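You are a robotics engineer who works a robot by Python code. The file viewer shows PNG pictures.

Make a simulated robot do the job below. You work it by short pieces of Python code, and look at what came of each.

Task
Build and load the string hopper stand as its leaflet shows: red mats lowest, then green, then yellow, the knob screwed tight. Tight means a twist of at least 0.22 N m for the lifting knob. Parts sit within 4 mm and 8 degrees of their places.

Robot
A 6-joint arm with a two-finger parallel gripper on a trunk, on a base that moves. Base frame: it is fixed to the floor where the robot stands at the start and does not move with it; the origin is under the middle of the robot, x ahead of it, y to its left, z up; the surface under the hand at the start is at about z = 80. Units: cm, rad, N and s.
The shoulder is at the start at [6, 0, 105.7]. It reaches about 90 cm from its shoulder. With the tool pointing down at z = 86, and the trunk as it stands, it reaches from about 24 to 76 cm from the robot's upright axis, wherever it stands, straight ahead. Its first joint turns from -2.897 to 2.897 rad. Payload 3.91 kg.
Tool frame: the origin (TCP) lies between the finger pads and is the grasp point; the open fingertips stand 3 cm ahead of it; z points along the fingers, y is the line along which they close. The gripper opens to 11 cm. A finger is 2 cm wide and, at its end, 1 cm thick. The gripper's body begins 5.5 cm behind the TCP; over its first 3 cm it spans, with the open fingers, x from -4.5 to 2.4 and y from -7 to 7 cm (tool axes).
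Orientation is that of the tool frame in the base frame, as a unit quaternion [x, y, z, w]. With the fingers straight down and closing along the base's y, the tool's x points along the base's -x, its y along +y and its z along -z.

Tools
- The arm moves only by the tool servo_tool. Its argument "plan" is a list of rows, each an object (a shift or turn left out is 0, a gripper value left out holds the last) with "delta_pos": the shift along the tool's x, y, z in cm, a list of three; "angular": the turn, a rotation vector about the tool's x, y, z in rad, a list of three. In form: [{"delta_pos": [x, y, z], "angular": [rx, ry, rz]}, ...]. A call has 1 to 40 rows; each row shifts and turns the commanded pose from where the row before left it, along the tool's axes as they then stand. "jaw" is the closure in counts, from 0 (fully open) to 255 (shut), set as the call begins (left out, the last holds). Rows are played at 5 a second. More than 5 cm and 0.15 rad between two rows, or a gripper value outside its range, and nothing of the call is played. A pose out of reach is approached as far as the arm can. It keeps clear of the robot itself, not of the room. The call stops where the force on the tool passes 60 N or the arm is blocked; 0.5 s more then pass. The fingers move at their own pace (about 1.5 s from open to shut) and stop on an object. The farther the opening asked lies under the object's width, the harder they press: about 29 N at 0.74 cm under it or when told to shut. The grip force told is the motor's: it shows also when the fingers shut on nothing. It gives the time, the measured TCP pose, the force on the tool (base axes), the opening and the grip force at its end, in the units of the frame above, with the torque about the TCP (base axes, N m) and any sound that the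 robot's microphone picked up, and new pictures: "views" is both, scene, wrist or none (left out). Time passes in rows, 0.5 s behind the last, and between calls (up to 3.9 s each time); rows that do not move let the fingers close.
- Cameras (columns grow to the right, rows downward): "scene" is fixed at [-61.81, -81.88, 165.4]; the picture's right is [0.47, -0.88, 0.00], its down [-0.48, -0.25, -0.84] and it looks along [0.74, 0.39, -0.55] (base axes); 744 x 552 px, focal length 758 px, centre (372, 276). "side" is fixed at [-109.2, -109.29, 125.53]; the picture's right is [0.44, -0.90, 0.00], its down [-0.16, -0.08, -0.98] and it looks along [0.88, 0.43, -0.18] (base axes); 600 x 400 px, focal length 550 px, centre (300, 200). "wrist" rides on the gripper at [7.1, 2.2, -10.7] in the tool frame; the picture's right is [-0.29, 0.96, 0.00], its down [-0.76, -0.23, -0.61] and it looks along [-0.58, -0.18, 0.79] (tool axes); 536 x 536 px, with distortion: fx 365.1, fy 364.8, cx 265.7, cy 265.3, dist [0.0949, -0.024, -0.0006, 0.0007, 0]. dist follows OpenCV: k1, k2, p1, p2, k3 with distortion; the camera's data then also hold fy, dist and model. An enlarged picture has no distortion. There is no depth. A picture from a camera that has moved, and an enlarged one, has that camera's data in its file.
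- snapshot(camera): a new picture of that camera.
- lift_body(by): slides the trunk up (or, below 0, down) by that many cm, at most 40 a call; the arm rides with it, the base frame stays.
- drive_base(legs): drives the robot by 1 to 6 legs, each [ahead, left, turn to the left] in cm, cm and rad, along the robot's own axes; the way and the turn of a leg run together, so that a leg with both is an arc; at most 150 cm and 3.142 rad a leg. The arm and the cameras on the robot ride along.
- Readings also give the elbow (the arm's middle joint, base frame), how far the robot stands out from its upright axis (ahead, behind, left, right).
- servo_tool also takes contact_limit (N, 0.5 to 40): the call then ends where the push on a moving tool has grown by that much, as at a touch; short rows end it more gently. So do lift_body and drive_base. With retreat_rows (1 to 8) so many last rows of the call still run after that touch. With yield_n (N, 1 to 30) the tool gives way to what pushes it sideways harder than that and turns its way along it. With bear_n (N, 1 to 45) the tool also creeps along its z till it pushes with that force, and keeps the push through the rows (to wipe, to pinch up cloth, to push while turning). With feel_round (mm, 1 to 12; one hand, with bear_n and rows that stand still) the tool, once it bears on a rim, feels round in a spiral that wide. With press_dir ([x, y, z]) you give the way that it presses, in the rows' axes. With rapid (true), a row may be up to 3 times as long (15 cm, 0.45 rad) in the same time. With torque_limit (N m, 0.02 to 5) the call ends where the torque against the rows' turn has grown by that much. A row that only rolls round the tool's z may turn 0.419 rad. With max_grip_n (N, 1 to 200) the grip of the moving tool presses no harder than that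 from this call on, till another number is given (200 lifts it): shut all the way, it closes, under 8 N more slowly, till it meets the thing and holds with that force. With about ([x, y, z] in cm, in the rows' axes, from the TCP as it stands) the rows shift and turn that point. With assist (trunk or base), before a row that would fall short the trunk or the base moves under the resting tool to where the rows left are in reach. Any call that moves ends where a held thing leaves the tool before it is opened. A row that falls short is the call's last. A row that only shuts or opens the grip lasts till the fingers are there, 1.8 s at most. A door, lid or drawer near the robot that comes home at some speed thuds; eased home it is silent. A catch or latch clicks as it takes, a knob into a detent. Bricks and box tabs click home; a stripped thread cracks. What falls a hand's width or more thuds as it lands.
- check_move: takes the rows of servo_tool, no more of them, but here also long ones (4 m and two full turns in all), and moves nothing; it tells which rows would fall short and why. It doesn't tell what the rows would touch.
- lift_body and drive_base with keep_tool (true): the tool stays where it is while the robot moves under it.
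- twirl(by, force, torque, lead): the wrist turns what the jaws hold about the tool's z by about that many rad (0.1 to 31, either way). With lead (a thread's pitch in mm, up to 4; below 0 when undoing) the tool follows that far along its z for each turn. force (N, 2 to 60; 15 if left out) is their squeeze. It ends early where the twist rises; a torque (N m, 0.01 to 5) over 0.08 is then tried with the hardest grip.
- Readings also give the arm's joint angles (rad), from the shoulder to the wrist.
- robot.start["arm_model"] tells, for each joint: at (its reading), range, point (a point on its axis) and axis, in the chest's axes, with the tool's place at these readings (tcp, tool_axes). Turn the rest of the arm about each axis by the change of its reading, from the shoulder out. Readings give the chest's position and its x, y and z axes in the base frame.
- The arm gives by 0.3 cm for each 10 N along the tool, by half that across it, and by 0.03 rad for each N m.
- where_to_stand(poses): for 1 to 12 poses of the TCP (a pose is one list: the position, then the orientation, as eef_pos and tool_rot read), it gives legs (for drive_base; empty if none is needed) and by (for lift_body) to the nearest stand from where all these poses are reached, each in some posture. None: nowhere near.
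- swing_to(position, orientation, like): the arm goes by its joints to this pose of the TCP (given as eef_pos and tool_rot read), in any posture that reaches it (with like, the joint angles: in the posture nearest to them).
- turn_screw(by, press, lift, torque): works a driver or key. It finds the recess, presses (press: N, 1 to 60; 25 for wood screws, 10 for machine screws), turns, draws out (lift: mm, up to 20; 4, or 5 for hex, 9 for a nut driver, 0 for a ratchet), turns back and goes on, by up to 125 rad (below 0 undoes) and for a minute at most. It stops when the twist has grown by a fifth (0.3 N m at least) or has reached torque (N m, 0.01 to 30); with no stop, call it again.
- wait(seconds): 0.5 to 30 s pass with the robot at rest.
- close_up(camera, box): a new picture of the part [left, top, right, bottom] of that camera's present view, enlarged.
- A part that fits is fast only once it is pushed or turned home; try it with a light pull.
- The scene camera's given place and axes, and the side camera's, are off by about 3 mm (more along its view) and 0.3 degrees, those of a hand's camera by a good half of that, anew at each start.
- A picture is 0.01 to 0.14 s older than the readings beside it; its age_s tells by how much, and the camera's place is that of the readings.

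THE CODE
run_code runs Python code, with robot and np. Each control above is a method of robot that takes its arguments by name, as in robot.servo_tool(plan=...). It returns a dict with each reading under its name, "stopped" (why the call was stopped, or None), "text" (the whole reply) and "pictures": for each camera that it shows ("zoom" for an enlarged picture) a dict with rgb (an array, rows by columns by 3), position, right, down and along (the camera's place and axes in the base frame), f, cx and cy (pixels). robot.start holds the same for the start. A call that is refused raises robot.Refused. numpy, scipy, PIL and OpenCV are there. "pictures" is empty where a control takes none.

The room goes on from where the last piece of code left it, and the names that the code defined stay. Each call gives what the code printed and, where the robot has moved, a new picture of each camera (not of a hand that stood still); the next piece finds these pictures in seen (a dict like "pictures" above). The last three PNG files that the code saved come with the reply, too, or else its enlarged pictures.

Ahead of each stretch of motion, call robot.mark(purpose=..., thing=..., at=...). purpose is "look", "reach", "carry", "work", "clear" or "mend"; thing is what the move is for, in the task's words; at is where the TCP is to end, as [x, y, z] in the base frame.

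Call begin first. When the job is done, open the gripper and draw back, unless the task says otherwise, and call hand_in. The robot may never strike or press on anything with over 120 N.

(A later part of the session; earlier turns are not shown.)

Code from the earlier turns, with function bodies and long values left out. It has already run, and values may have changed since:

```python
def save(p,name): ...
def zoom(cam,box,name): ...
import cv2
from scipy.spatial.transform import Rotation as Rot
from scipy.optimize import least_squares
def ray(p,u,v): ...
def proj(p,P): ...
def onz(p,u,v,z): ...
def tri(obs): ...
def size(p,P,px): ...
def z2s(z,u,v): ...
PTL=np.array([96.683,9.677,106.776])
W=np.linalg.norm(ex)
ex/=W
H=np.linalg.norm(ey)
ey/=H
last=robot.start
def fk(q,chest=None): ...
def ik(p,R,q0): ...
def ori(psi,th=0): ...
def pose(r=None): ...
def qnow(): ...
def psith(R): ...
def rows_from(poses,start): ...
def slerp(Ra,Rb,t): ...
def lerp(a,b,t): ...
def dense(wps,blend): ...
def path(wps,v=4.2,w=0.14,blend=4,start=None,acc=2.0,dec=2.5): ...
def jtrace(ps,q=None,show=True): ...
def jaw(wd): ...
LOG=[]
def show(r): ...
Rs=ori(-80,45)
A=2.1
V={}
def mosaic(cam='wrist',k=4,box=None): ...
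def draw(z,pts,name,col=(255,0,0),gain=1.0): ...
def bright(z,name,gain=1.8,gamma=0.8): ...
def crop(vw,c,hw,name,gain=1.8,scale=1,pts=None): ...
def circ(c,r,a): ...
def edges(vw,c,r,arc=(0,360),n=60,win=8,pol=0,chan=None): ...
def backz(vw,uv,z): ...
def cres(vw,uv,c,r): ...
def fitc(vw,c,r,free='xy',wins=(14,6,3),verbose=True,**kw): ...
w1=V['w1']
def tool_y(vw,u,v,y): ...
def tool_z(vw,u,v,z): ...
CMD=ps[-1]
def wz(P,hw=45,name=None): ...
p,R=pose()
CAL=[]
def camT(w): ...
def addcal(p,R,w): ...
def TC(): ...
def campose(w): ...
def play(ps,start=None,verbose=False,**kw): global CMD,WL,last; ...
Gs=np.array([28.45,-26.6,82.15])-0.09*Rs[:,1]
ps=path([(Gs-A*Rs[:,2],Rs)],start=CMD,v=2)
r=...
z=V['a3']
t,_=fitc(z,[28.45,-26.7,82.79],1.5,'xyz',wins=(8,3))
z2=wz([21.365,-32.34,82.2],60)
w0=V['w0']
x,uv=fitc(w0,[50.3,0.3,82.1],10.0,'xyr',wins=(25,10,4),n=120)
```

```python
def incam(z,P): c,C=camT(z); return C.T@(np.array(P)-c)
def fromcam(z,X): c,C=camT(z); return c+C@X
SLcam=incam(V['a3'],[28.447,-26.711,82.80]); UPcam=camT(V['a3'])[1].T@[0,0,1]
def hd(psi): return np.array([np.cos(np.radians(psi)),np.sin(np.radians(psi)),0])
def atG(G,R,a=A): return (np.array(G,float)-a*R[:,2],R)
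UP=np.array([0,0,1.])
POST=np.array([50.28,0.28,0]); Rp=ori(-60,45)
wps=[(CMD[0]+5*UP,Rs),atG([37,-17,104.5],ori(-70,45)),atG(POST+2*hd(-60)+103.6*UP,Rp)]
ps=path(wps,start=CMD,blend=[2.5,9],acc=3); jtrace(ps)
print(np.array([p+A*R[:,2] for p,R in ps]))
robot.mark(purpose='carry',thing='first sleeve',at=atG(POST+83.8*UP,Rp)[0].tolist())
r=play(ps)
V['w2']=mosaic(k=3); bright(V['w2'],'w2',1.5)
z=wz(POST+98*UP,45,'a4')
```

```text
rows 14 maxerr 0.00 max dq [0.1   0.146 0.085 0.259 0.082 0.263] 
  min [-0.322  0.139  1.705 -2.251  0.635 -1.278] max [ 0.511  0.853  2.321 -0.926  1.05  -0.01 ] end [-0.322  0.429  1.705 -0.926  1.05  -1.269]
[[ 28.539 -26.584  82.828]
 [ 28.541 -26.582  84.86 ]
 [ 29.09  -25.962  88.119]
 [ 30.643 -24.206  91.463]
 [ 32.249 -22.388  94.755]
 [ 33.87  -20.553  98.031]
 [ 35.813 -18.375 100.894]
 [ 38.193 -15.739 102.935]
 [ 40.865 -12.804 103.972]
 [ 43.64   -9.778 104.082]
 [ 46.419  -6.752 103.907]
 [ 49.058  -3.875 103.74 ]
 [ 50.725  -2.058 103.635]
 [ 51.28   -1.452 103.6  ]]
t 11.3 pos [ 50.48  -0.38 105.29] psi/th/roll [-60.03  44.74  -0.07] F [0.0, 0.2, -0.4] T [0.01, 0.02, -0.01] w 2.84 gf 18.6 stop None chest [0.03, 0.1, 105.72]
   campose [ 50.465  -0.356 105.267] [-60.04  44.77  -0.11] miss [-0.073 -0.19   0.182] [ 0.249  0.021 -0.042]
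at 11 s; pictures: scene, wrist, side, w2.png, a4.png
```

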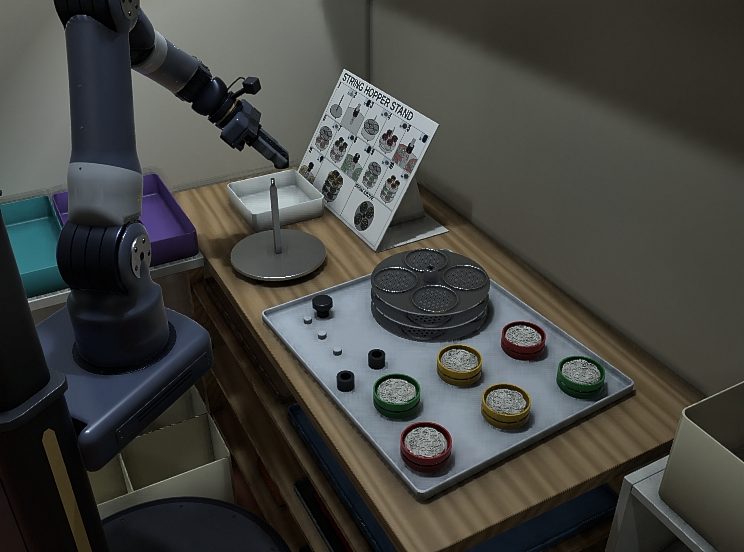

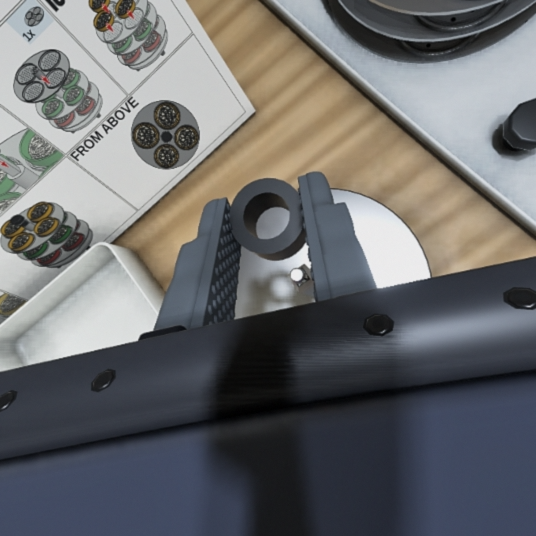

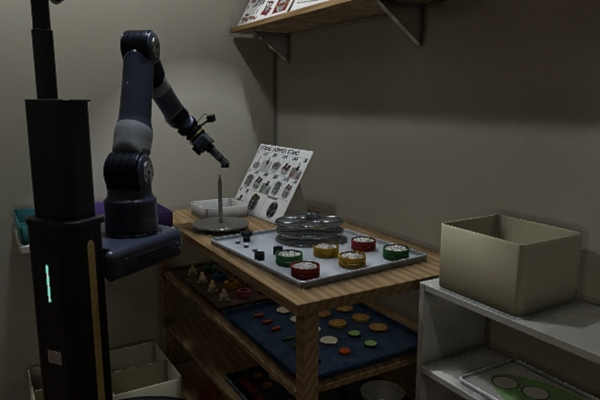

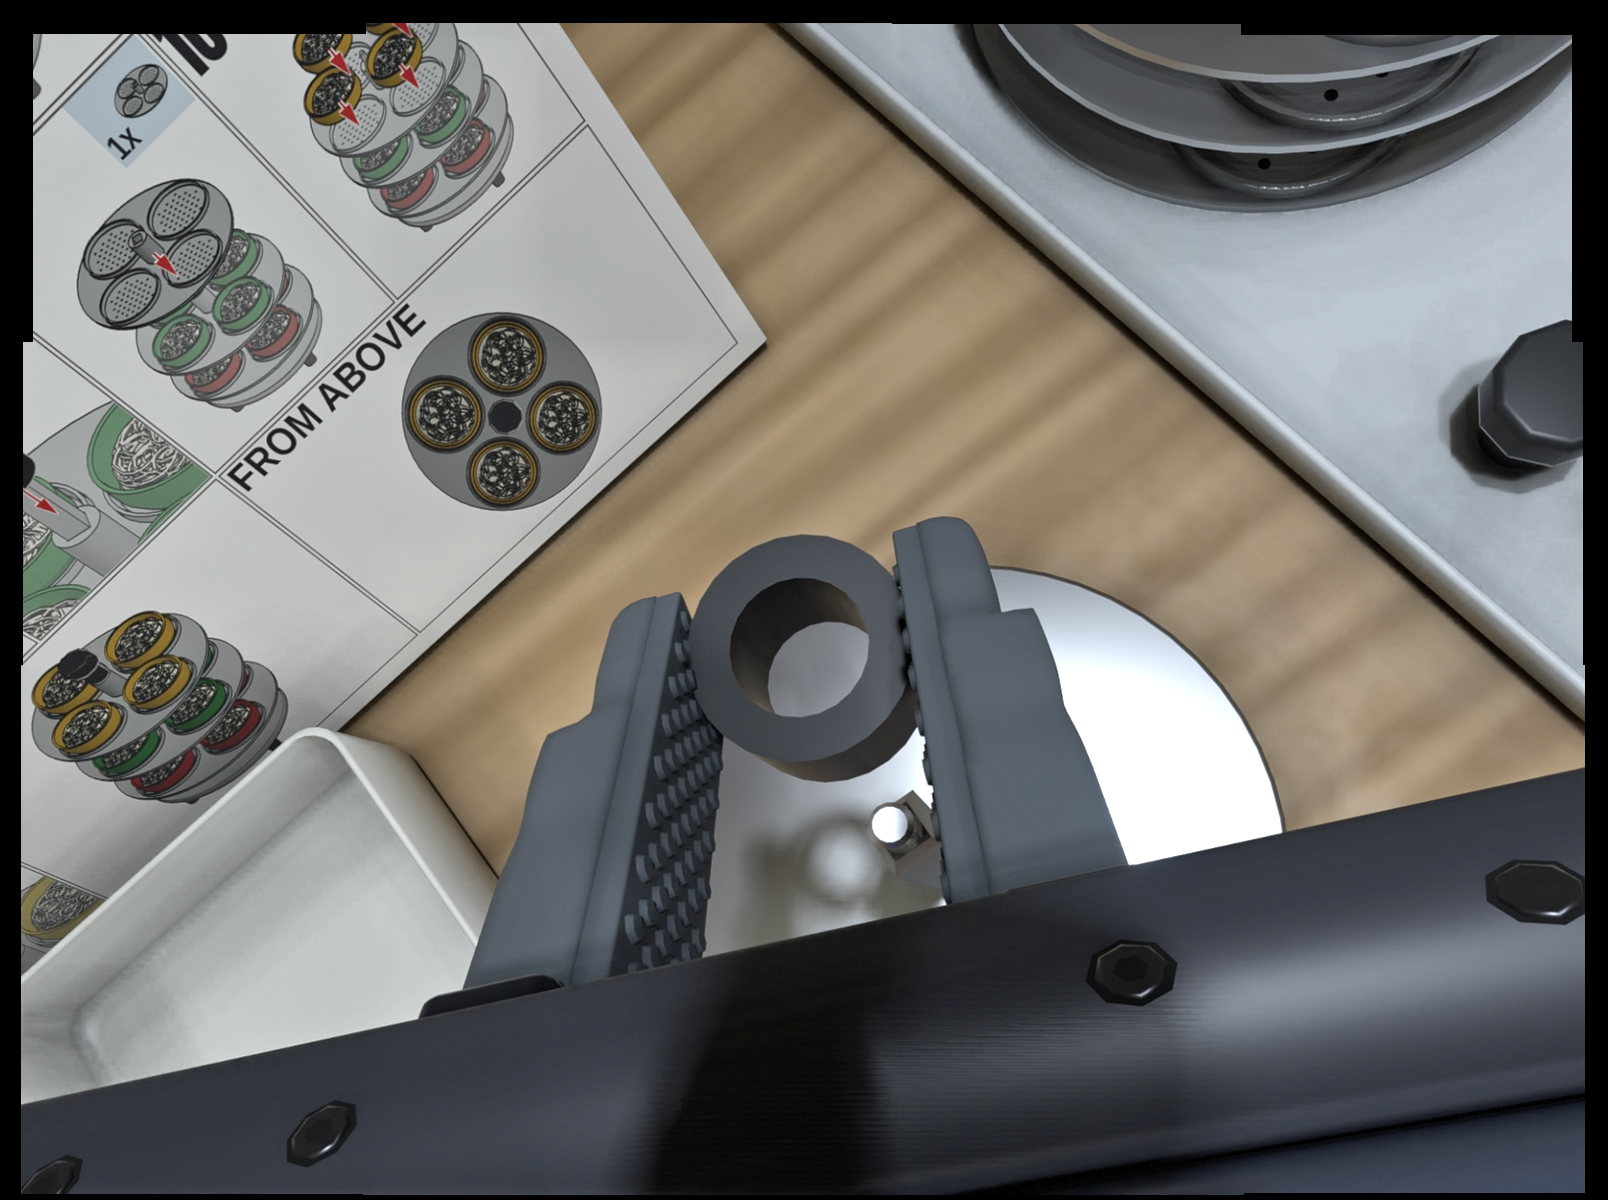

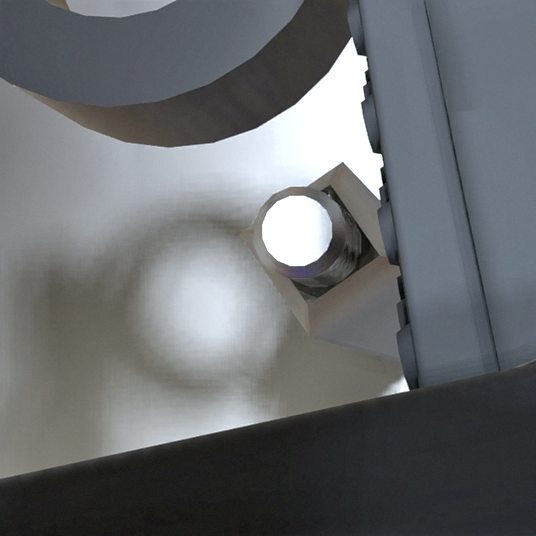

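```python
w2=V['w2']; z=V['a4']
c0=fromcam(w2,SLcam); print('pred',c0, camT(w2)[1]@UPcam)
st,_=fitc(w2,c0,1.5,'xyz',wins=(6,3)); st2,_=fitc(w2,c0,0.92,'xyz',wins=(6,3)); sb,_=fitc(w2,st2[:3]-2.2*UP,0.92,'xy',arc=(270,400),wins=(6,3));sb,_=fitc(w2,st2[:3]-2.2*UP,1.5,'xy',arc=(90,170),wins=(6,3))
for zz in (99.3,99.6,99.9): tp_,_=fitc(z,onz(z,297,231,zz),0.3,'xyr',wins=(10,4))
x,uv=fitc(w2,[50.3,0.3,82.1],10.0,'xy',wins=(15,6,3),arc=(190,262))
def fz(cam,P,hw,name,gain=1.8):
    b=robot.start['pictures'][cam]; u,v=proj(b,P)[0]; a=b['rgb'].shape[0]/b['rgb'].shape[1]
    z=dict(robot.close_up(camera=cam,box=[float(u-hw),float(v-hw*a),float(u+hw),float(v+hw*a)])['pictures']['zoom']); z['cx']-=.5;z['cy']-=.5; z['cam']=cam
    if name: bright(z,name,gain); V[name]=z
    return z
zs=fz('scene',POST+101*UP,40,'e1'); zd=fz('side',POST+101*UP,30,'e2',2.5)
crop(z,(320,260),(110,110),'c2',gain=1.6,scale=4)
```

```text
pred [ 51.064  -1.649 104.335] [-0.005 -0.005  1.   ]
fit [ 51.072  -1.662 104.35    1.5  ] n 47 / 52 rms 0.25
fit [ 51.078  -1.666 104.328   0.92 ] n 58 / 60 rms 0.29
fit [ 51.082  -1.656 102.128   0.92 ] n 60 / 60 rms 0.16
fit [ 51.083  -1.655 102.128   1.5  ] n 60 / 60 rms 0.18
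fit [49.968  0.002 99.3    0.304] n 60 / 60 rms 0.19
fit [49.925  0.013 99.6    0.299] n 60 / 60 rms 0.18
fit [49.882  0.024 99.9    0.294] n 60 / 60 rms 0.19
fit [49.955  0.087 82.1   10.   ] n 49 / 49 rms 0.27
at 11 s; pictures: e1.png, e2.png, c2.png
```

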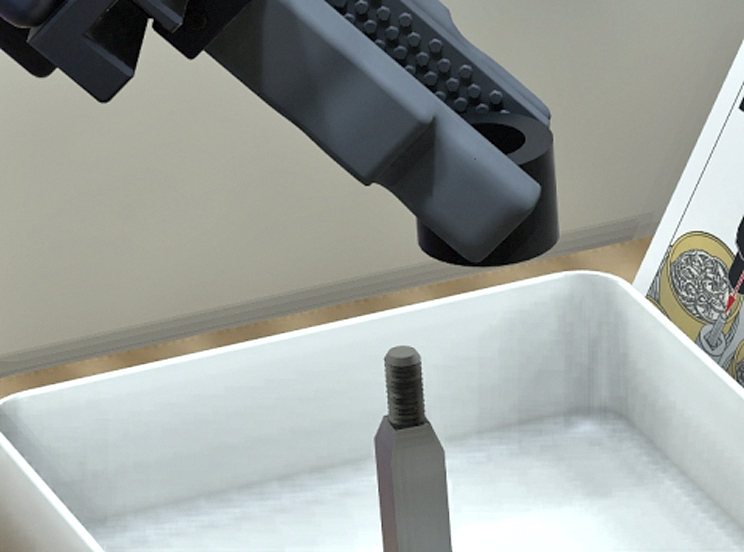

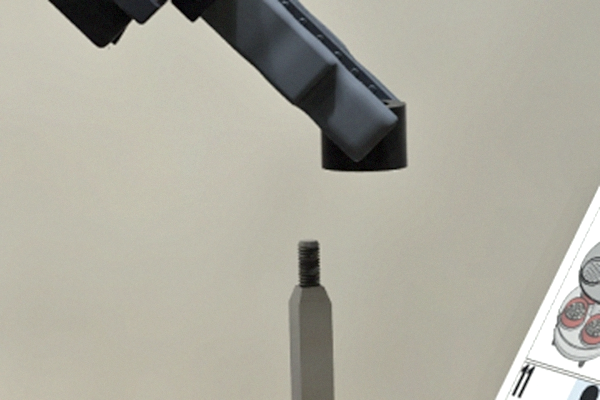

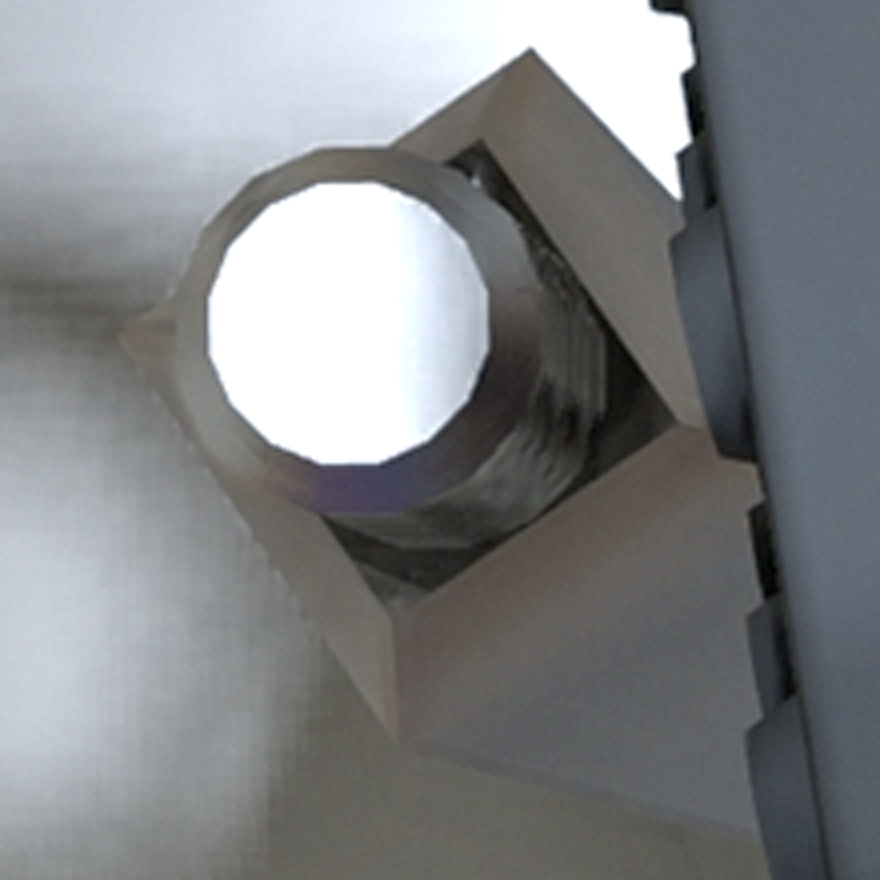

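```python
z=V['a4']
def cc(x,y): return 210+(x+.5)/4-.5,150+(y+.5)/4-.5
Pq=np.array([onz(z,*cc(*a),97.1) for a in [(531,48),(119,338),(399,748)]]); print(Pq,(Pq[0]+Pq[2])/2)
for a,b in((0,1),(1,2),(0,2)): d=Pq[b]-Pq[a]; print(np.linalg.norm(d),np.degrees(np.arctan2(d[1],d[0]))%90)
Pq=np.array([onz(z,*cc(*a),97.9) for a in [(482,140),(679,424),(393,622)]]); print(Pq,(Pq[0]+Pq[2])/2)
for a,b in((0,1),(1,2),(0,2)): d=Pq[b]-Pq[a]; print(np.linalg.norm(d),np.degrees(np.arctan2(d[1],d[0]))%90)
for nm,tipuv,arc in(('e1',(402,353),(150,280)),('e2',(308.5,241.5),(150,260))):
    zz=V[nm]; x,uv=fitc(zz,[51.08,-1.656,102.13],1.5,'xy',wins=(30,10,4),arc=arc,pol=1) 
    off=proj(zz,x[:3])[0]-proj(zz,[51.08,-1.656,102.13])[0]
    print(nm,off,proj(zz,[49.93,0.01,99.5])[0]+off,tipuv)
```

```text
[[50.059 -0.846 97.1  ]
 [50.808  0.116 97.1  ]
 [49.861  0.858 97.1  ]] [49.96   0.006 97.1  ]
1.2182101137528927 52.11088297120471
1.2024692749467216 51.89139279010493
1.7149902219261666 6.629993024086829
[[49.999 -0.549 97.9  ]
 [49.369 -0.053 97.9  ]
 [49.863  0.579 97.9  ]] [49.931  0.015 97.9  ]
0.8019290887770101 51.75743380939997
0.801773551926364 51.951877823952444
1.1359115866970169 6.860193883921468
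fit [ 51.087  -2.253 102.13    1.5  ] n 60 / 60 rms 0.13
e1 [23.764  5.438] [401.331 353.786] (402, 353)
fit [ 51.546  -1.637 102.13    1.5  ] n 60 / 60 rms 0.12
e2 [ 6.979 -1.482] [307.926 241.807] (308.5, 241.5)
at 11 s; pictures: none, as the robot has not moved
```

```python
PYAW=51.9
d=np.array([49.94-51.08,0.012+1.66,0])
ps=path([(CMD[0]+d-1.0*UP,Rp),(CMD[0]+d-3.7*UP,Rp)],start=CMD,v=1.2,blend=0.8)
r=play(ps)
z=wz(fromcam(WL,SLcam)-0.5*UP,45,'a5')
c0=fromcam(z,SLcam); st2,_=fitc(z,c0,0.92,'xyz',wins=(8,3))
tip,_=fitc(z,[st2[0],st2[1],st2[2]-1.12],0.3,'xyz',wins=(25,8,3))
print(tip[:3]-st2[:3])
```

```text
t 13.0 pos [ 49.32   1.27 101.54] psi/th/roll [-59.8   44.97  -0.1 ] F [-0.2, -0.3, -0.4] T [-0.02, -0.02, -0.01] w 2.84 gf 18.7 stop None chest [0.04, 0.1, 105.71]
   campose [ 49.397   1.385 101.547] [-59.94  44.9   -0.02] miss [-0.    -0.12   0.162] [0.096 0.03  0.058]
fit [ 50.026   0.091 100.614   0.92 ] n 59 / 59 rms 0.37
fit [49.975  0.123 99.641  0.3  ] n 60 / 60 rms 0.21
[-0.05   0.032 -0.973]
at 13 s; pictures: scene, wrist, side, a5.png
```

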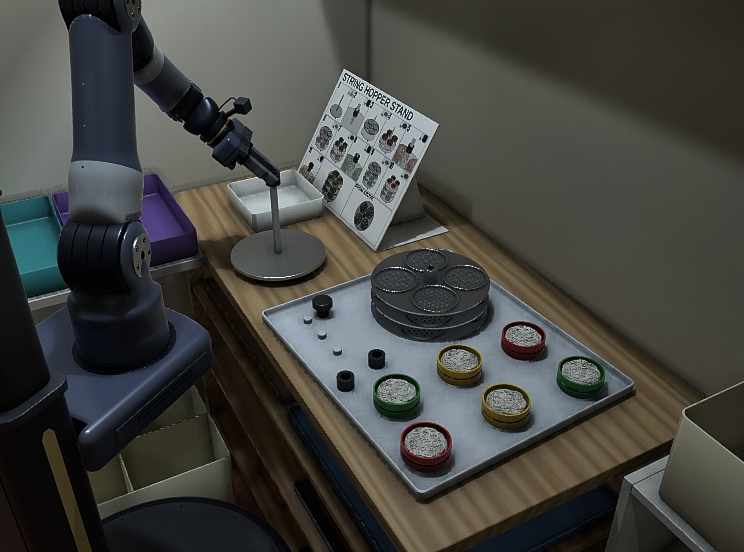

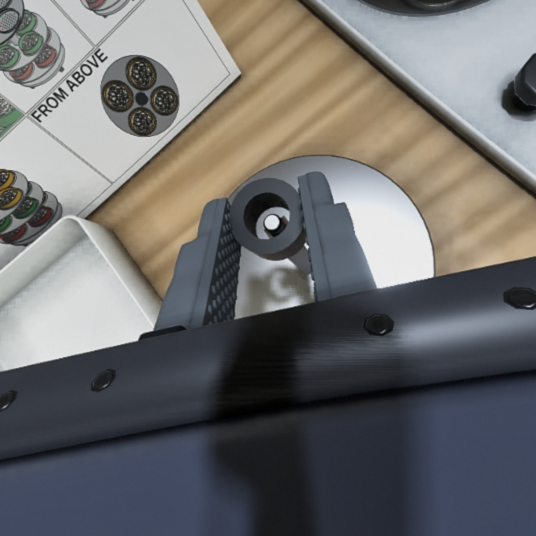

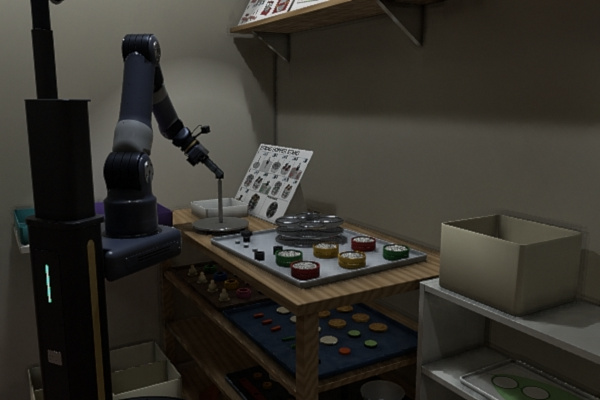

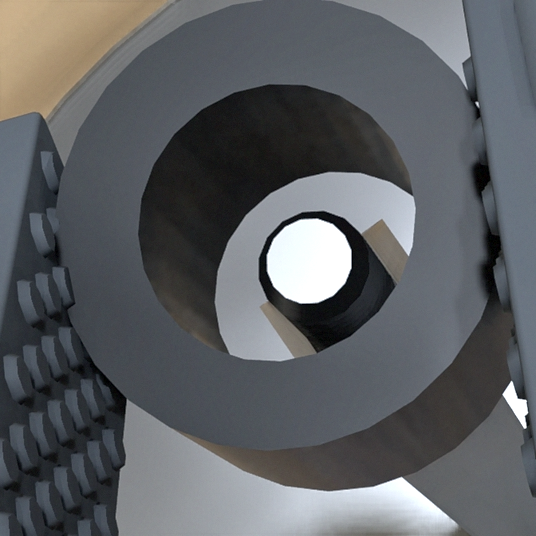

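```python
PXY=CMD[0][:2]+np.array([-0.02,0.015])   # commanded TCP xy for a centred sleeve
ps=[(np.r_[PXY,CMD[0][2]-h],Rp) for h in np.linspace(0,16.7,35)[1:]]
r=play(ps,contact_limit=6)
z=wz(fromcam(WL,SLcam)-0.5*UP,60,'a6')
zd=fz('side',POST+84*UP,40,'e2',2.5)
```

```text
t 20.4 pos [49.33  1.39 85.63] psi/th/roll [-59.8   44.97  -0.1 ] F [0.0, 0.4, 0.0] T [0.02, -0.02, -0.01] w 2.84 gf 17.8 stop stopped in row 34: the force on the tool changed by as much as was asked; the commanded pose now lies on the row's line, as far along as the tool got chest [0.06, 0.11, 105.7]
   campose [49.275  1.417 85.546] [-60.08  44.93   0.05] miss [-0.102 -0.104  0.861] [ 0.034  0.083 -0.081]
   >> stopped in row 34: the force on the tool changed by as much as was asked; the commanded pose now lies on the row's line, as far along as the tool got
   CMD reset
at 20 s; pictures: scene, wrist, side, a6.png, e2.png
```

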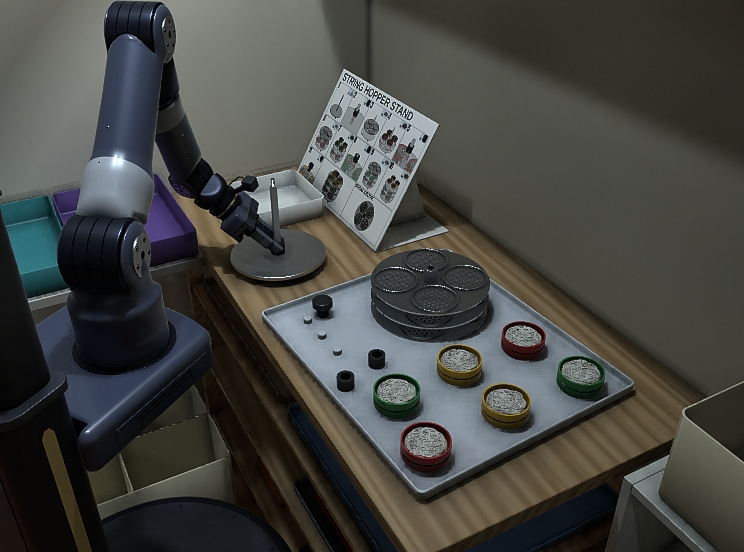

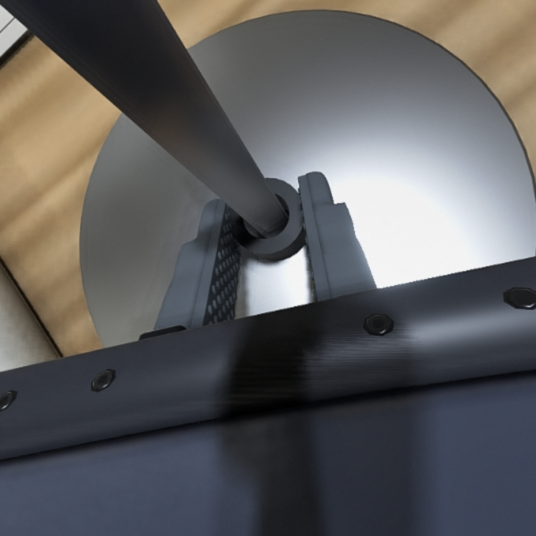

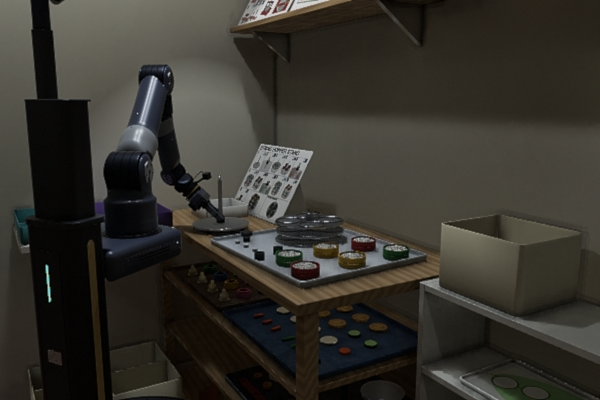

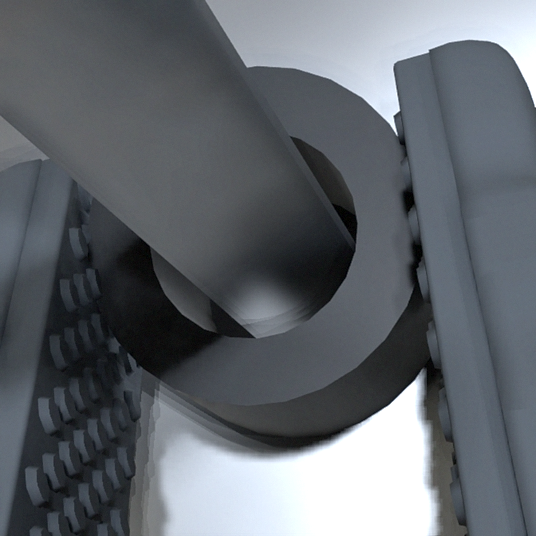

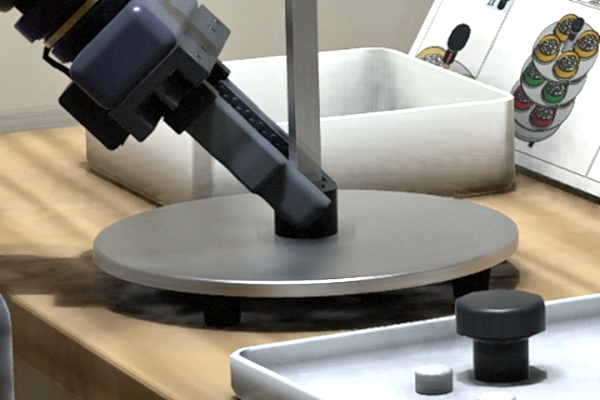

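```python
V['w3']=mosaic(k=2); x,uv=fitc(V['w3'],[49.95,0.05,82.3],10.0,'xyz',wins=(15,6,3),n=120); print('sleeve bottom',fromcam(WL,SLcam)-2.2*UP)
CMD=(np.r_[PXY,85.47],Rp)
robot.mark(purpose='clear',thing='first sleeve',at=(CMD[0]-4*hd(-60)+8*UP).tolist())
r=play([CMD],jaw=jaw(5.4))
HUB=np.array([48.75,-35.3,0]); Rh=ori(-110,45)
wps=[(CMD[0]-4*hd(-60)+6*UP,Rp),atG([46,2,104],ori(-66,45)),atG([47.5,-24,103],ori(-98,45)),atG(HUB+94.5*UP,Rh)]
ps=path(wps,start=CMD,blend=[4,7,10]); jtrace(ps)
print(np.array([p+A*R[:,2] for p,R in ps]))
```

```text
fit [49.816  0.062 82.305 10.   ] n 66 / 69 rms 0.39
sleeve bottom [49.875  0.143 82.408]
t 21.1 pos [49.33  1.34 85.61] psi/th/roll [-59.77  44.95   0.08] F [0.5, -0.2, 0.0] T [0.01, 0.01, 0.0] w 5.42 gf 0.1 stop None chest [0.06, 0.11, 105.71]
   campose [49.281  1.362 85.534] [-60.05  44.95   0.12] miss [-0.097 -0.159  0.064] [-0.015  0.126 -0.051]
   >> mean force: [0.32, -0.18, -0.07]
rows 17 maxerr 0.00 max dq [0.104 0.101 0.072 0.094 0.077 0.095] 
  min [-0.47   0.387  1.284 -1.26   0.82  -1.19 ] max [ 0.399  0.871  1.822 -0.869  1.184 -0.661] end [ 0.399  0.87   1.284 -0.892  1.138 -1.163]
[[ 49.845   0.712  84.811]
 [ 49.02    2.137  87.291]
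 [ 48.059   3.253  90.954]
 [ 47.384   3.107  94.857]
 [ 46.802   2.516  98.744]
 [ 46.374   0.541 102.122]
 [ 46.323  -3.096 103.653]
 [ 46.53   -7.08  103.653]
 [ 46.758 -11.054 103.5  ]
 [ 46.985 -15.017 103.338]
 [ 47.229 -18.947 102.922]
 [ 47.501 -22.794 102.074]
 [ 47.805 -26.467 100.68 ]
 [ 48.14  -29.813  98.633]
 [ 48.471 -32.793  96.39 ]
 [ 48.68  -34.674  94.972]
 [ 48.75  -35.3    94.5  ]]
at 21 s; pictures: scene, wrist, side, 135_zoom.png, 136_zoom.png, 137_zoom.png
```

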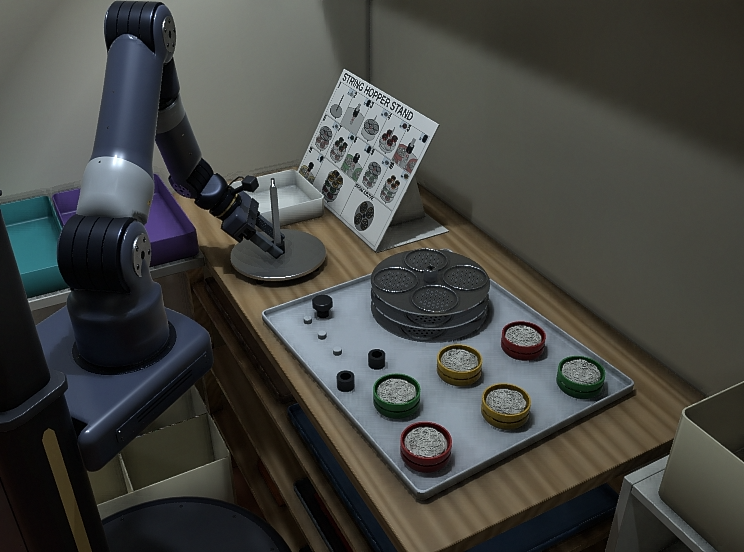

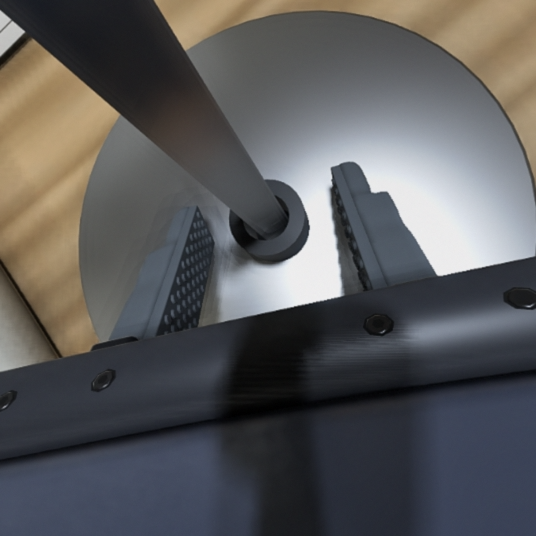

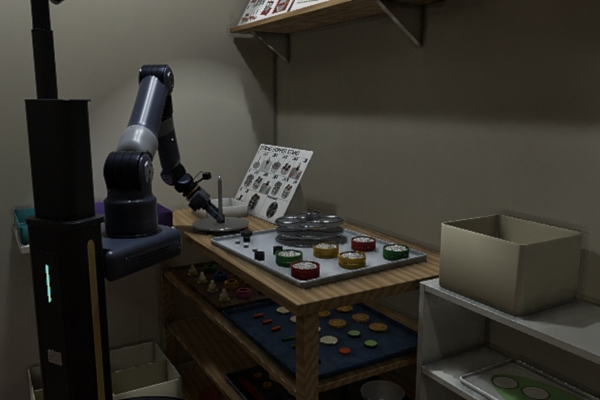

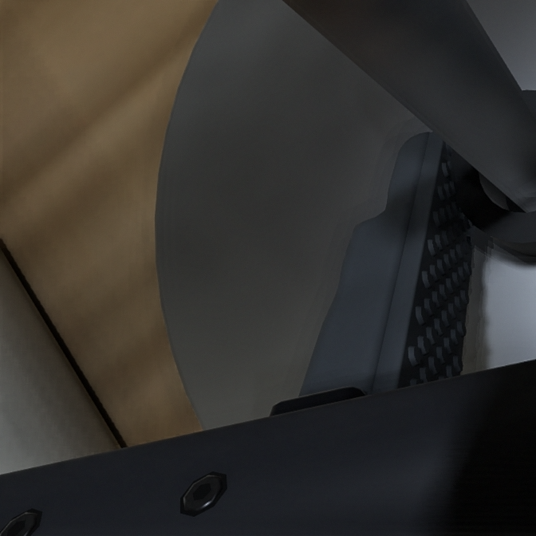

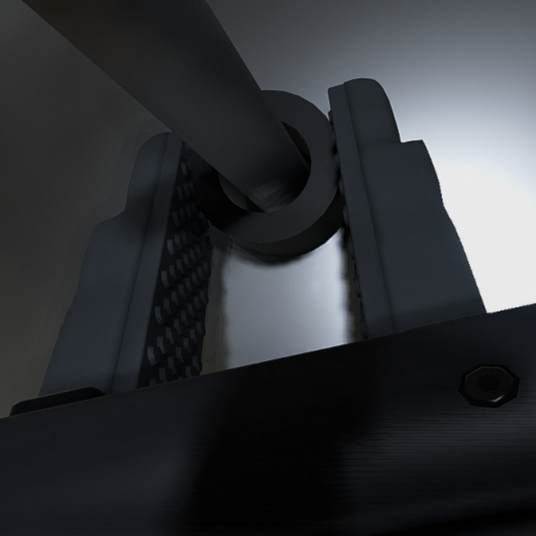

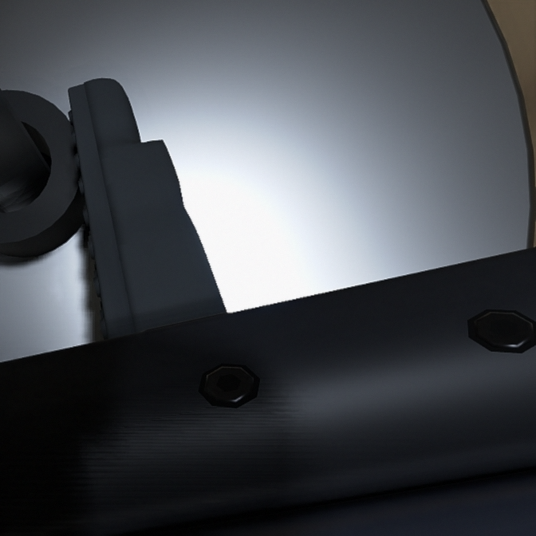

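```python
def boxpts(x,y,z,s=0.7):
    g=np.stack(np.meshgrid(*[np.linspace(a,b,max(2,int(abs(b-a)/s)+1)) for a,b in(x,y,z)],indexing='ij'),-1)
    m=np.ones(g.shape[:3],bool); m[1:-1,1:-1,1:-1]=False; return g[m]
def handpts(wd):
    P={'finger':np.vstack([boxpts((-1,1),(sg*wd/2,sg*(wd/2+1)),(0.3,3),.4) for sg in(1,-1)]+[boxpts((-1,1),(sg*wd/2,sg*(wd/2+1.7)),(-5.5,0.3),.5) for sg in(1,-1)])}
    P['body']=np.vstack([boxpts((-2.6,2.4),(-7,7),(-10,-5.5)),boxpts((-4.5,-2.4),(-7,7),(-9,-5.5))])
    a=np.linspace(0,2*np.pi,30); P['wrist']=np.vstack([np.stack([r*np.cos(a),r*np.sin(a),0*a+z],1) for z,r in [(z,4.0) for z in np.arange(-14,-9.9,1)]+[(z,5.2) for z in np.arange(-25,-14,1)]])
    P['cam']=np.vstack([boxpts((6,9.7),(0.8,4.1),(-13.6,-10.2))])
    return P
OBS={'post':[49.92,0.06,0.86,99.6],'base':[49.92,0.06,10.1,82.3],'plates':[48.75,-35.3,11.6,87.3],'hub':[48.75,-35.3,1.4,89.6],'knob':[37.5,-18.1,2,83.8],
 'sl2':[28.95,-34.27,1.5,82.7],'sl3':[21.38,-32.35,1.5,82.7],'g1':[21.3,-41.7,4.05,84],'r1':[13.1,-50.6,4.05,84],'y1':[33.1,-47.8,4.05,84],'y2':[27.1,-58.2,4.05,84],'r2':[44.5,-55.2,4.05,84],'g2':[39.6,-66.8,4.05,84],'table':[45,-30,200,80.5],'bin':[69,14,13,85]}
def cyld(P,o):
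    a=np.hypot(P[:,0]-o[0],P[:,1]-o[1])-o[2]; b=P[:,2]-o[3]
    return np.where((a>0)&(b>0),np.hypot(a,b),np.maximum(a,b))
def leafd(P):
    n=np.cross(ex,ey); Q=P-PTL; u=Q@ex; v=Q@ey
    return np.sqrt((Q@n)**2+(u-u.clip(0,W))**2+(v-v.clip(0,H))**2)
ex_,ey_,W_,H_=ex.copy(),ey.copy(),float(W),float(H)
def clear(ps,wd,held=None,start=None,lim=2.5,skip=()):
    st=CMD if start is None else start; allp=[st]+list(ps); D=[lerp(a,b,t) for a,b in zip(allp,allp[1:]) for t in(.25,.5,.75,1)]
    HP=handpts(wd); res={}
    if held is not None: HP['held']=held
    for i,(p,R) in enumerate(D):
        for k,P in HP.items():
            Pw=P@R.T+p
            for o,ob in list(OBS.items())+[('leaflet',None)]:
                if o in skip: continue
                d=(leafd(Pw) if ob is None else cyld(Pw,ob)).min()
                if d<res.get((k,o),(lim,0))[0]: res[(k,o)]=(d,(i+1)/4)
    print('  clearance:',', '.join('%s-%s %.1f@%.1f'%(k[0],k[1],v[0],v[1]) for k,v in sorted(res.items(),key=lambda t:t[1][0])))
    return res
clear(ps,5.4)
robot.mark(purpose='reach',thing='first plate',at=atG(HUB+88.9*UP,Rh)[0].tolist())
r=play(ps)
V['w4']=mosaic(k=3); bright(V['w4'],'w4',1.8)
```

```text
clearance: finger-base 0.5@0.2, finger-post 1.0@5.5, cam-post 1.2@0.2, finger-table 2.3@0.2
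t 25.6 pos [ 49.28 -34.18  95.99] psi/th/roll [-109.95   45.04    0.28] F [0.0, -1.0, -0.3] T [0.02, 0.01, -0.01] w 5.42 gf 0.0 stop None chest [0.12, -0.06, 105.69]
   campose [ 49.345 -34.039  95.933] [-109.91   45.02    0.4 ] miss [ 0.087 -0.135 -0.052] [0.114 0.379 0.088]
at 26 s; pictures: scene, wrist, side, w4.png
```

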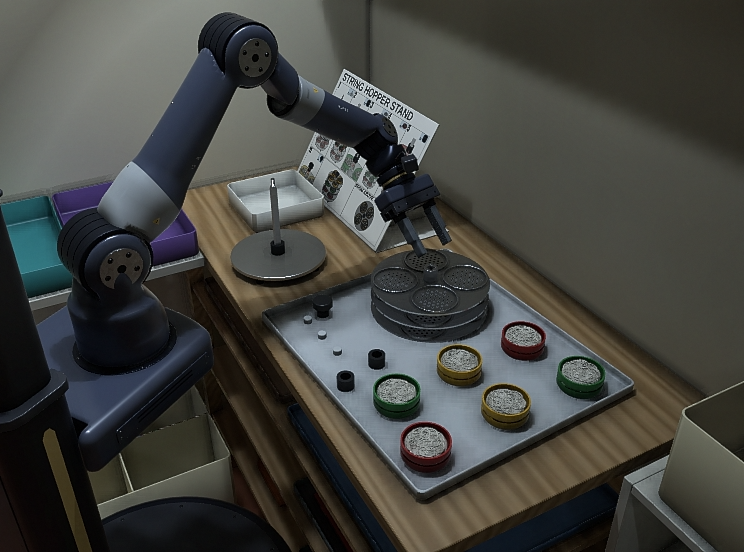

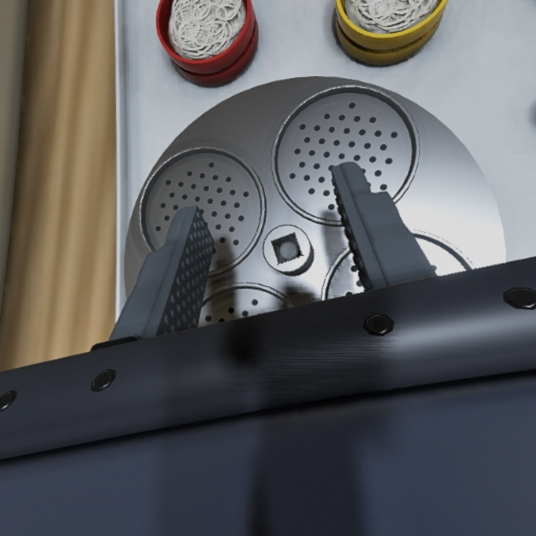

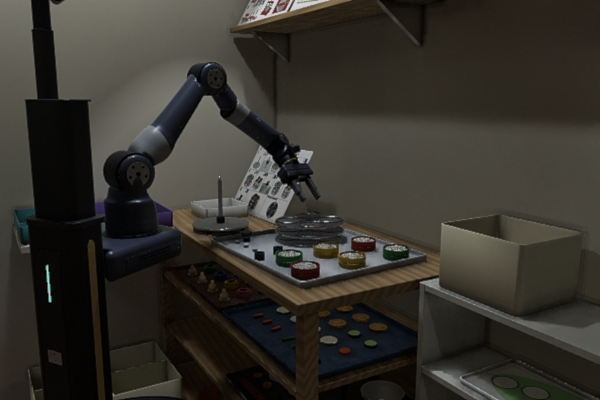

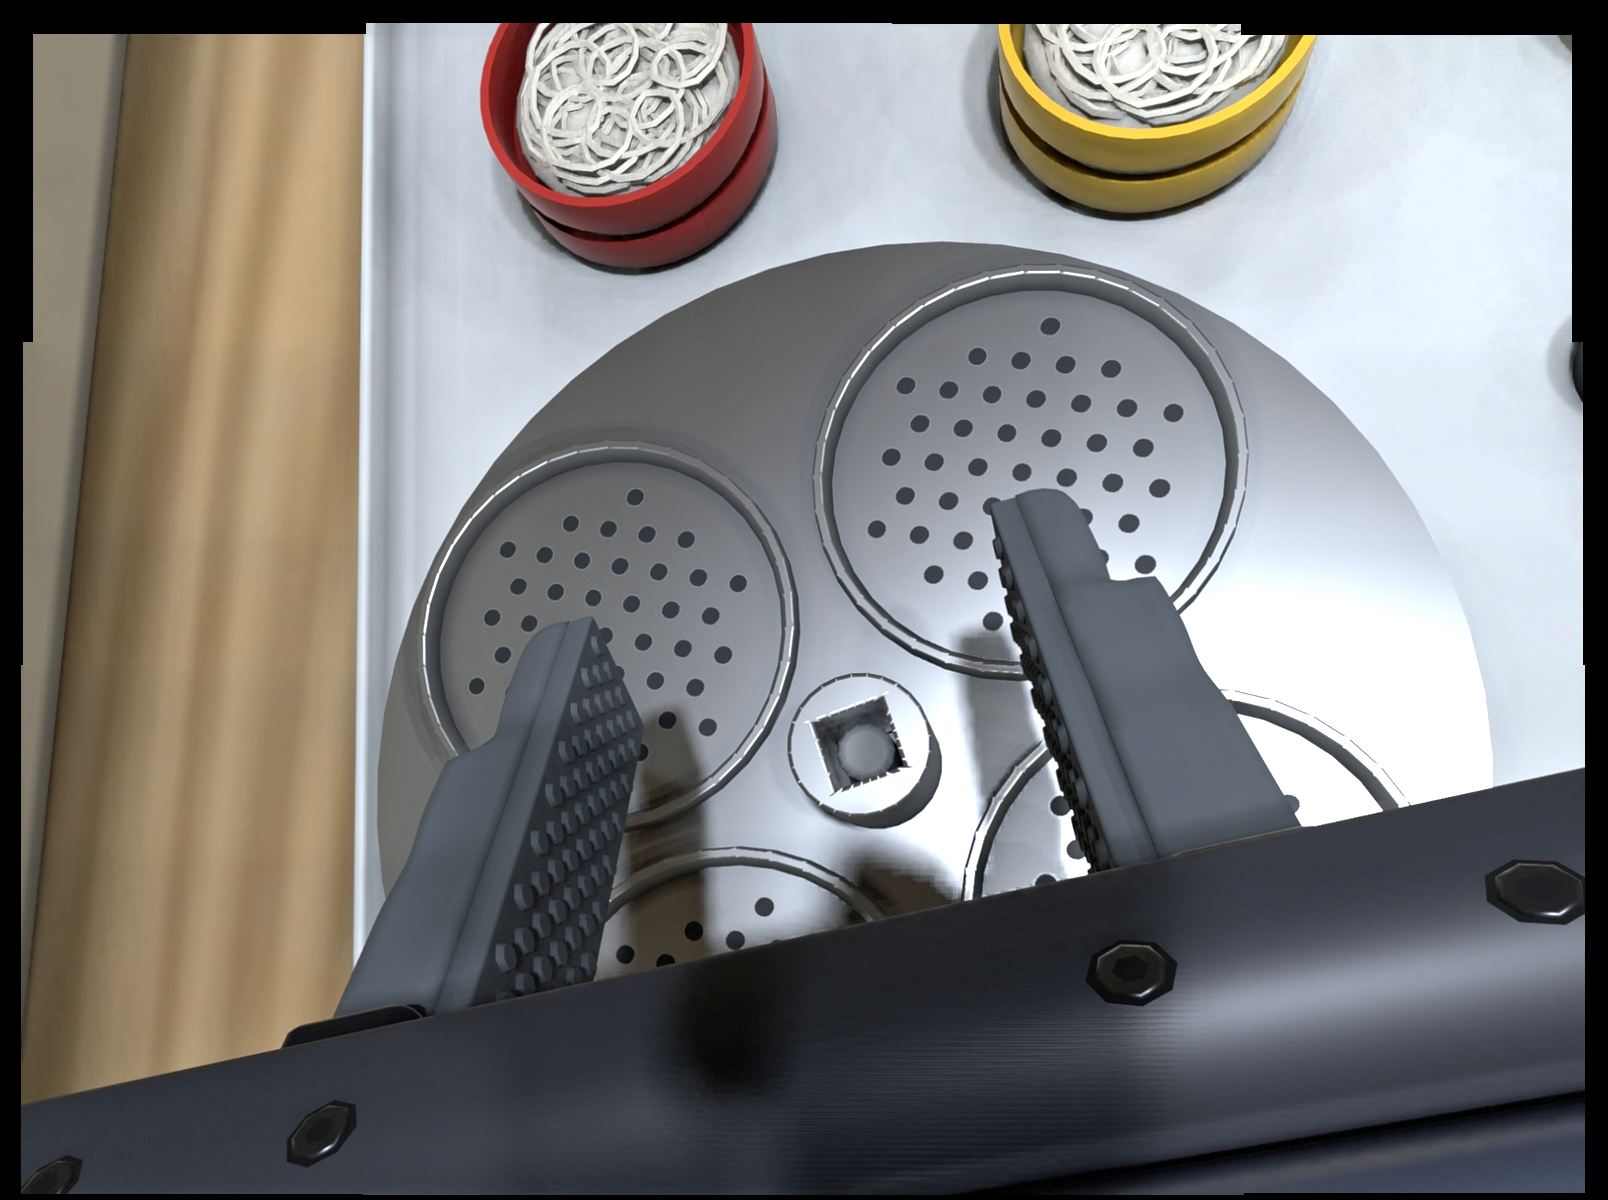

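```python
def dots(vw,amin=60,amax=900):
    g=vw['rgb'].astype(np.float32).mean(2); bg=cv2.medianBlur(g.astype(np.uint8),51).astype(np.float32)
    m=((g<0.68*bg)&(bg>12)).astype(np.uint8); n,lab,st,ce=cv2.connectedComponentsWithStats(m); out=[]
    for i in range(1,n):
        a=st[i,4]
        if not amin<a<amax: continue
        ys,xs=np.nonzero(lab[st[i,1]:st[i,1]+st[i,3],st[i,0]:st[i,0]+st[i,2]]==i); ev=np.linalg.eigvalsh(np.cov(xs,ys))
        if ev[0]/ev[1]<0.35 or abs(a/(4*np.pi*np.sqrt(ev[0]*ev[1]))-1)>0.035: continue
        out.append(ce[i])
    return np.array(out)
w4=V['w4']; D4=dots(w4); D1=dots(w1); print(len(D4),len(D1))
def near(D,u,v): return D[np.argmin(np.hypot(*(D-[u,v]).T))]
X,e=tri([(w4,*near(D4,1022,472)),(w1,*near(D1,203,295))]); print('well centre',X,e)
zp_=X[2]; P4=backz(w4,D4,zp_); P1=backz(w1,D1,zp_)
import matplotlib; matplotlib.use('Agg')
```

```text
69 80
well centre [ 43.314 -38.451  86.941] [array([-1.2, -5. ]), array([-0.1,  4.8])]
Traceback (most recent call last):
  File "code26", line 16, in <module>
    import matplotlib; matplotlib.use('Agg')
    ^^^^^^^^^^^^^^^^^
ModuleNotFoundError: No module named 'matplotlib'
at 26 s; pictures: none, as the robot has not moved
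```

```python
cA=onz(w4,*near(D4,1022,472),zp_); cB=onz(w4,*near(D4,604,636),zp_)
dA=P4[np.linalg.norm(P4-cA,axis=1)<3.4]-cA
rr=np.hypot(dA[:,0],dA[:,1]); o=np.argsort(rr); print(np.c_[rr,np.degrees(np.arctan2(dA[:,1],dA[:,0]))][o])
print(cA,cB,np.linalg.norm(cA-cB)/2**.5,np.degrees(np.arctan2(*(cB-cA)[1::-1])))
x,uv=fitc(w4,[48.8,-35.3,zp_],11.5,'xyr',wins=(15,6,3),n=120,arc=(150,400))
z=wz([48.75,-35.3,89],45,'a7')
for zz in(89.4,89.7): x,uv=fitc(z,onz(w4,860,745,zz),1.3,'xyr',wins=(10,4),pol=1)
```

```text
[[   0.       0.   ]
 [   0.892  -43.73 ]
 [   0.892 -103.774]
 [   0.892 -163.669]
 [   0.896  135.979]
 [   1.545 -133.713]
 [   1.546  -73.813]
 [   1.552  -13.679]
 [   1.552  166.12 ]
 [   1.788 -103.75 ]
 [   1.789  -43.628]
 [   1.79  -163.81 ]
 [   1.792  136.164]
 [   1.796   16.319]
 [   2.363  -84.727]
 [   2.366  -62.846]
 [   2.367 -122.798]
 [   2.368 -144.699]
 [   2.372  -24.529]
 [   2.372  117.1  ]
 [   2.372  177.067]
 [   2.372   35.328]
 [   2.374   -2.827]
 [   2.376  155.279]
 [   2.681 -103.782]
 [   2.69  -163.87 ]
 [   2.69   -43.622]
 [   2.691  136.223]
 [   2.693   16.239]
 [   3.098  -73.717]
 [   3.1   -133.837]
 [   3.103  -13.674]
 [   3.104  166.193]
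 [   3.104  106.277]
 [   3.105   46.058]]
[ 43.353 -38.349  86.941] [ 51.738 -39.941  86.941] 6.034999354512347 -10.748594332569354
fit [ 48.867 -35.495  86.941  11.482] n 28 / 42 rms 0.65
fit [ 48.99  -34.988  89.4     1.304] n 43 / 47 rms 0.37
fit [ 48.978 -34.924  89.7     1.284] n 43 / 47 rms 0.36
at 26 s; pictures: a7.png
```

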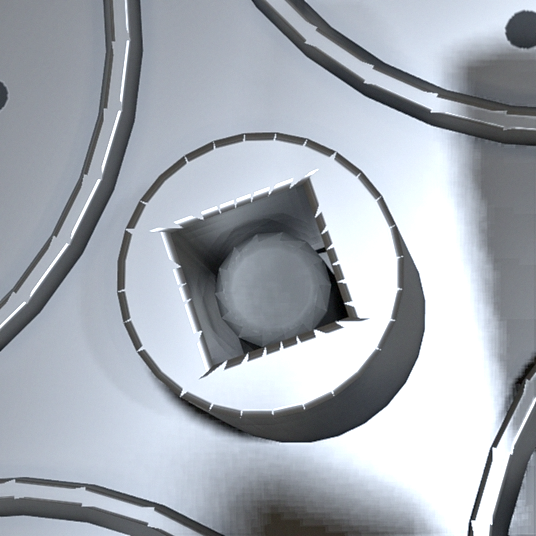

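```python
hexg=np.array([[0.9*(i+j/2),0.9*j*3**.5/2] for i in range(-6,7) for j in range(-5,6)]); hexg=hexg[np.hypot(*hexg.T)<3.2]
def platemodel(s): return np.vstack([np.c_[hexg+[a*s,b*s],0*hexg[:,0]] for a in(1,-1) for b in(1,-1)])
SW=4.67
def fitplate(vw,c,yaw,D=None,tilt=True,frees=False,gate=(0.4,0.2,0.06),search=0.0):
    D=dots(vw) if D is None else D
    def pts(x): return Rot.from_euler('zxy',x[3:6],degrees=True).apply(platemodel(x[6]))+x[:3]
    best=None
    for dy in (0,90):
      for dx,dy2,da in ([(0,0,0)] if not search else [(a,b,c_) for a in np.arange(-search,search+.01,.15) for b in np.arange(-search,search+.01,.15) for c_ in (-3,-1.5,0,1.5,3)]):
        x=np.r_[np.array(c)+[dx,dy2,0],yaw+dy+da,0,0,SW]; P=backz(vw,D,c[2]); M=pts(x)
        d=np.linalg.norm(P[:,None,:2]-M[None,:,:2],axis=2).min(1); sc=np.minimum(d,0.3).mean()
        if best is None or sc<best[0]: best=(sc,x)
    x=best[1]; idx=[0,1,2,3]+([4,5] if tilt else [])+([6] if frees else [])
    for g in gate:
        M=pts(x); uv=proj(vw,M); dd=np.linalg.norm(D[:,None]-uv[None],axis=2); j=dd.argmin(1); pxcm=vw['f']/((M[j]-vw['position'])@vw['along']); ok=dd.min(1)/pxcm<g
        def f(y):
            xx=x.copy(); xx[idx]=y; return (proj(vw,pts(xx)[j[ok]])-D[ok]).ravel()
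        s=least_squares(f,x[idx],loss='soft_l1'); x[idx]=s.x
    print('plate',x,'n',ok.sum(),'/',len(D),'rms %.2f'%np.sqrt(np.mean(s.fun**2)))
    return x
x4=fitplate(w4,[48.95,-35.0,86.85],76.25,D4,frees=True,search=.3); x1=fitplate(w1,[48.95,-35.2,86.85],76.25,D1,frees=True,search=.45)
z=V['a7']
for zz in(89.3,89.5):
  Pq=np.array([onz(z,*a,zz) for a in [(164,232),(309,178),(356,319),(209,372)]]); print(Pq.mean(0),[ (round(np.linalg.norm(Pq[i]-Pq[i-1]),3),round(np.degrees(np.arctan2(*(Pq[i]-Pq[i-1])[1::-1]))%90,1)) for i in range(4)])
```

```text
plate [ 48.981 -34.955  86.852  76.209   0.134   0.066   4.669] n 68 / 69 rms 0.12
plate [ 48.919 -35.109  86.99   76.262   0.102   0.027   4.67 ] n 80 / 80 rms 0.08
[ 48.99  -35.001  89.3  ] [(np.float64(1.362), np.float64(75.6)), (np.float64(1.409), np.float64(76.5)), (np.float64(1.363), np.float64(75.6)), (np.float64(1.408), np.float64(76.5))]
[ 48.982 -34.958  89.5  ] [(np.float64(1.348), np.float64(75.6)), (np.float64(1.395), np.float64(76.5)), (np.float64(1.349), np.float64(75.6)), (np.float64(1.393), np.float64(76.5))]
at 26 s; pictures: none, as the robot has not moved
```

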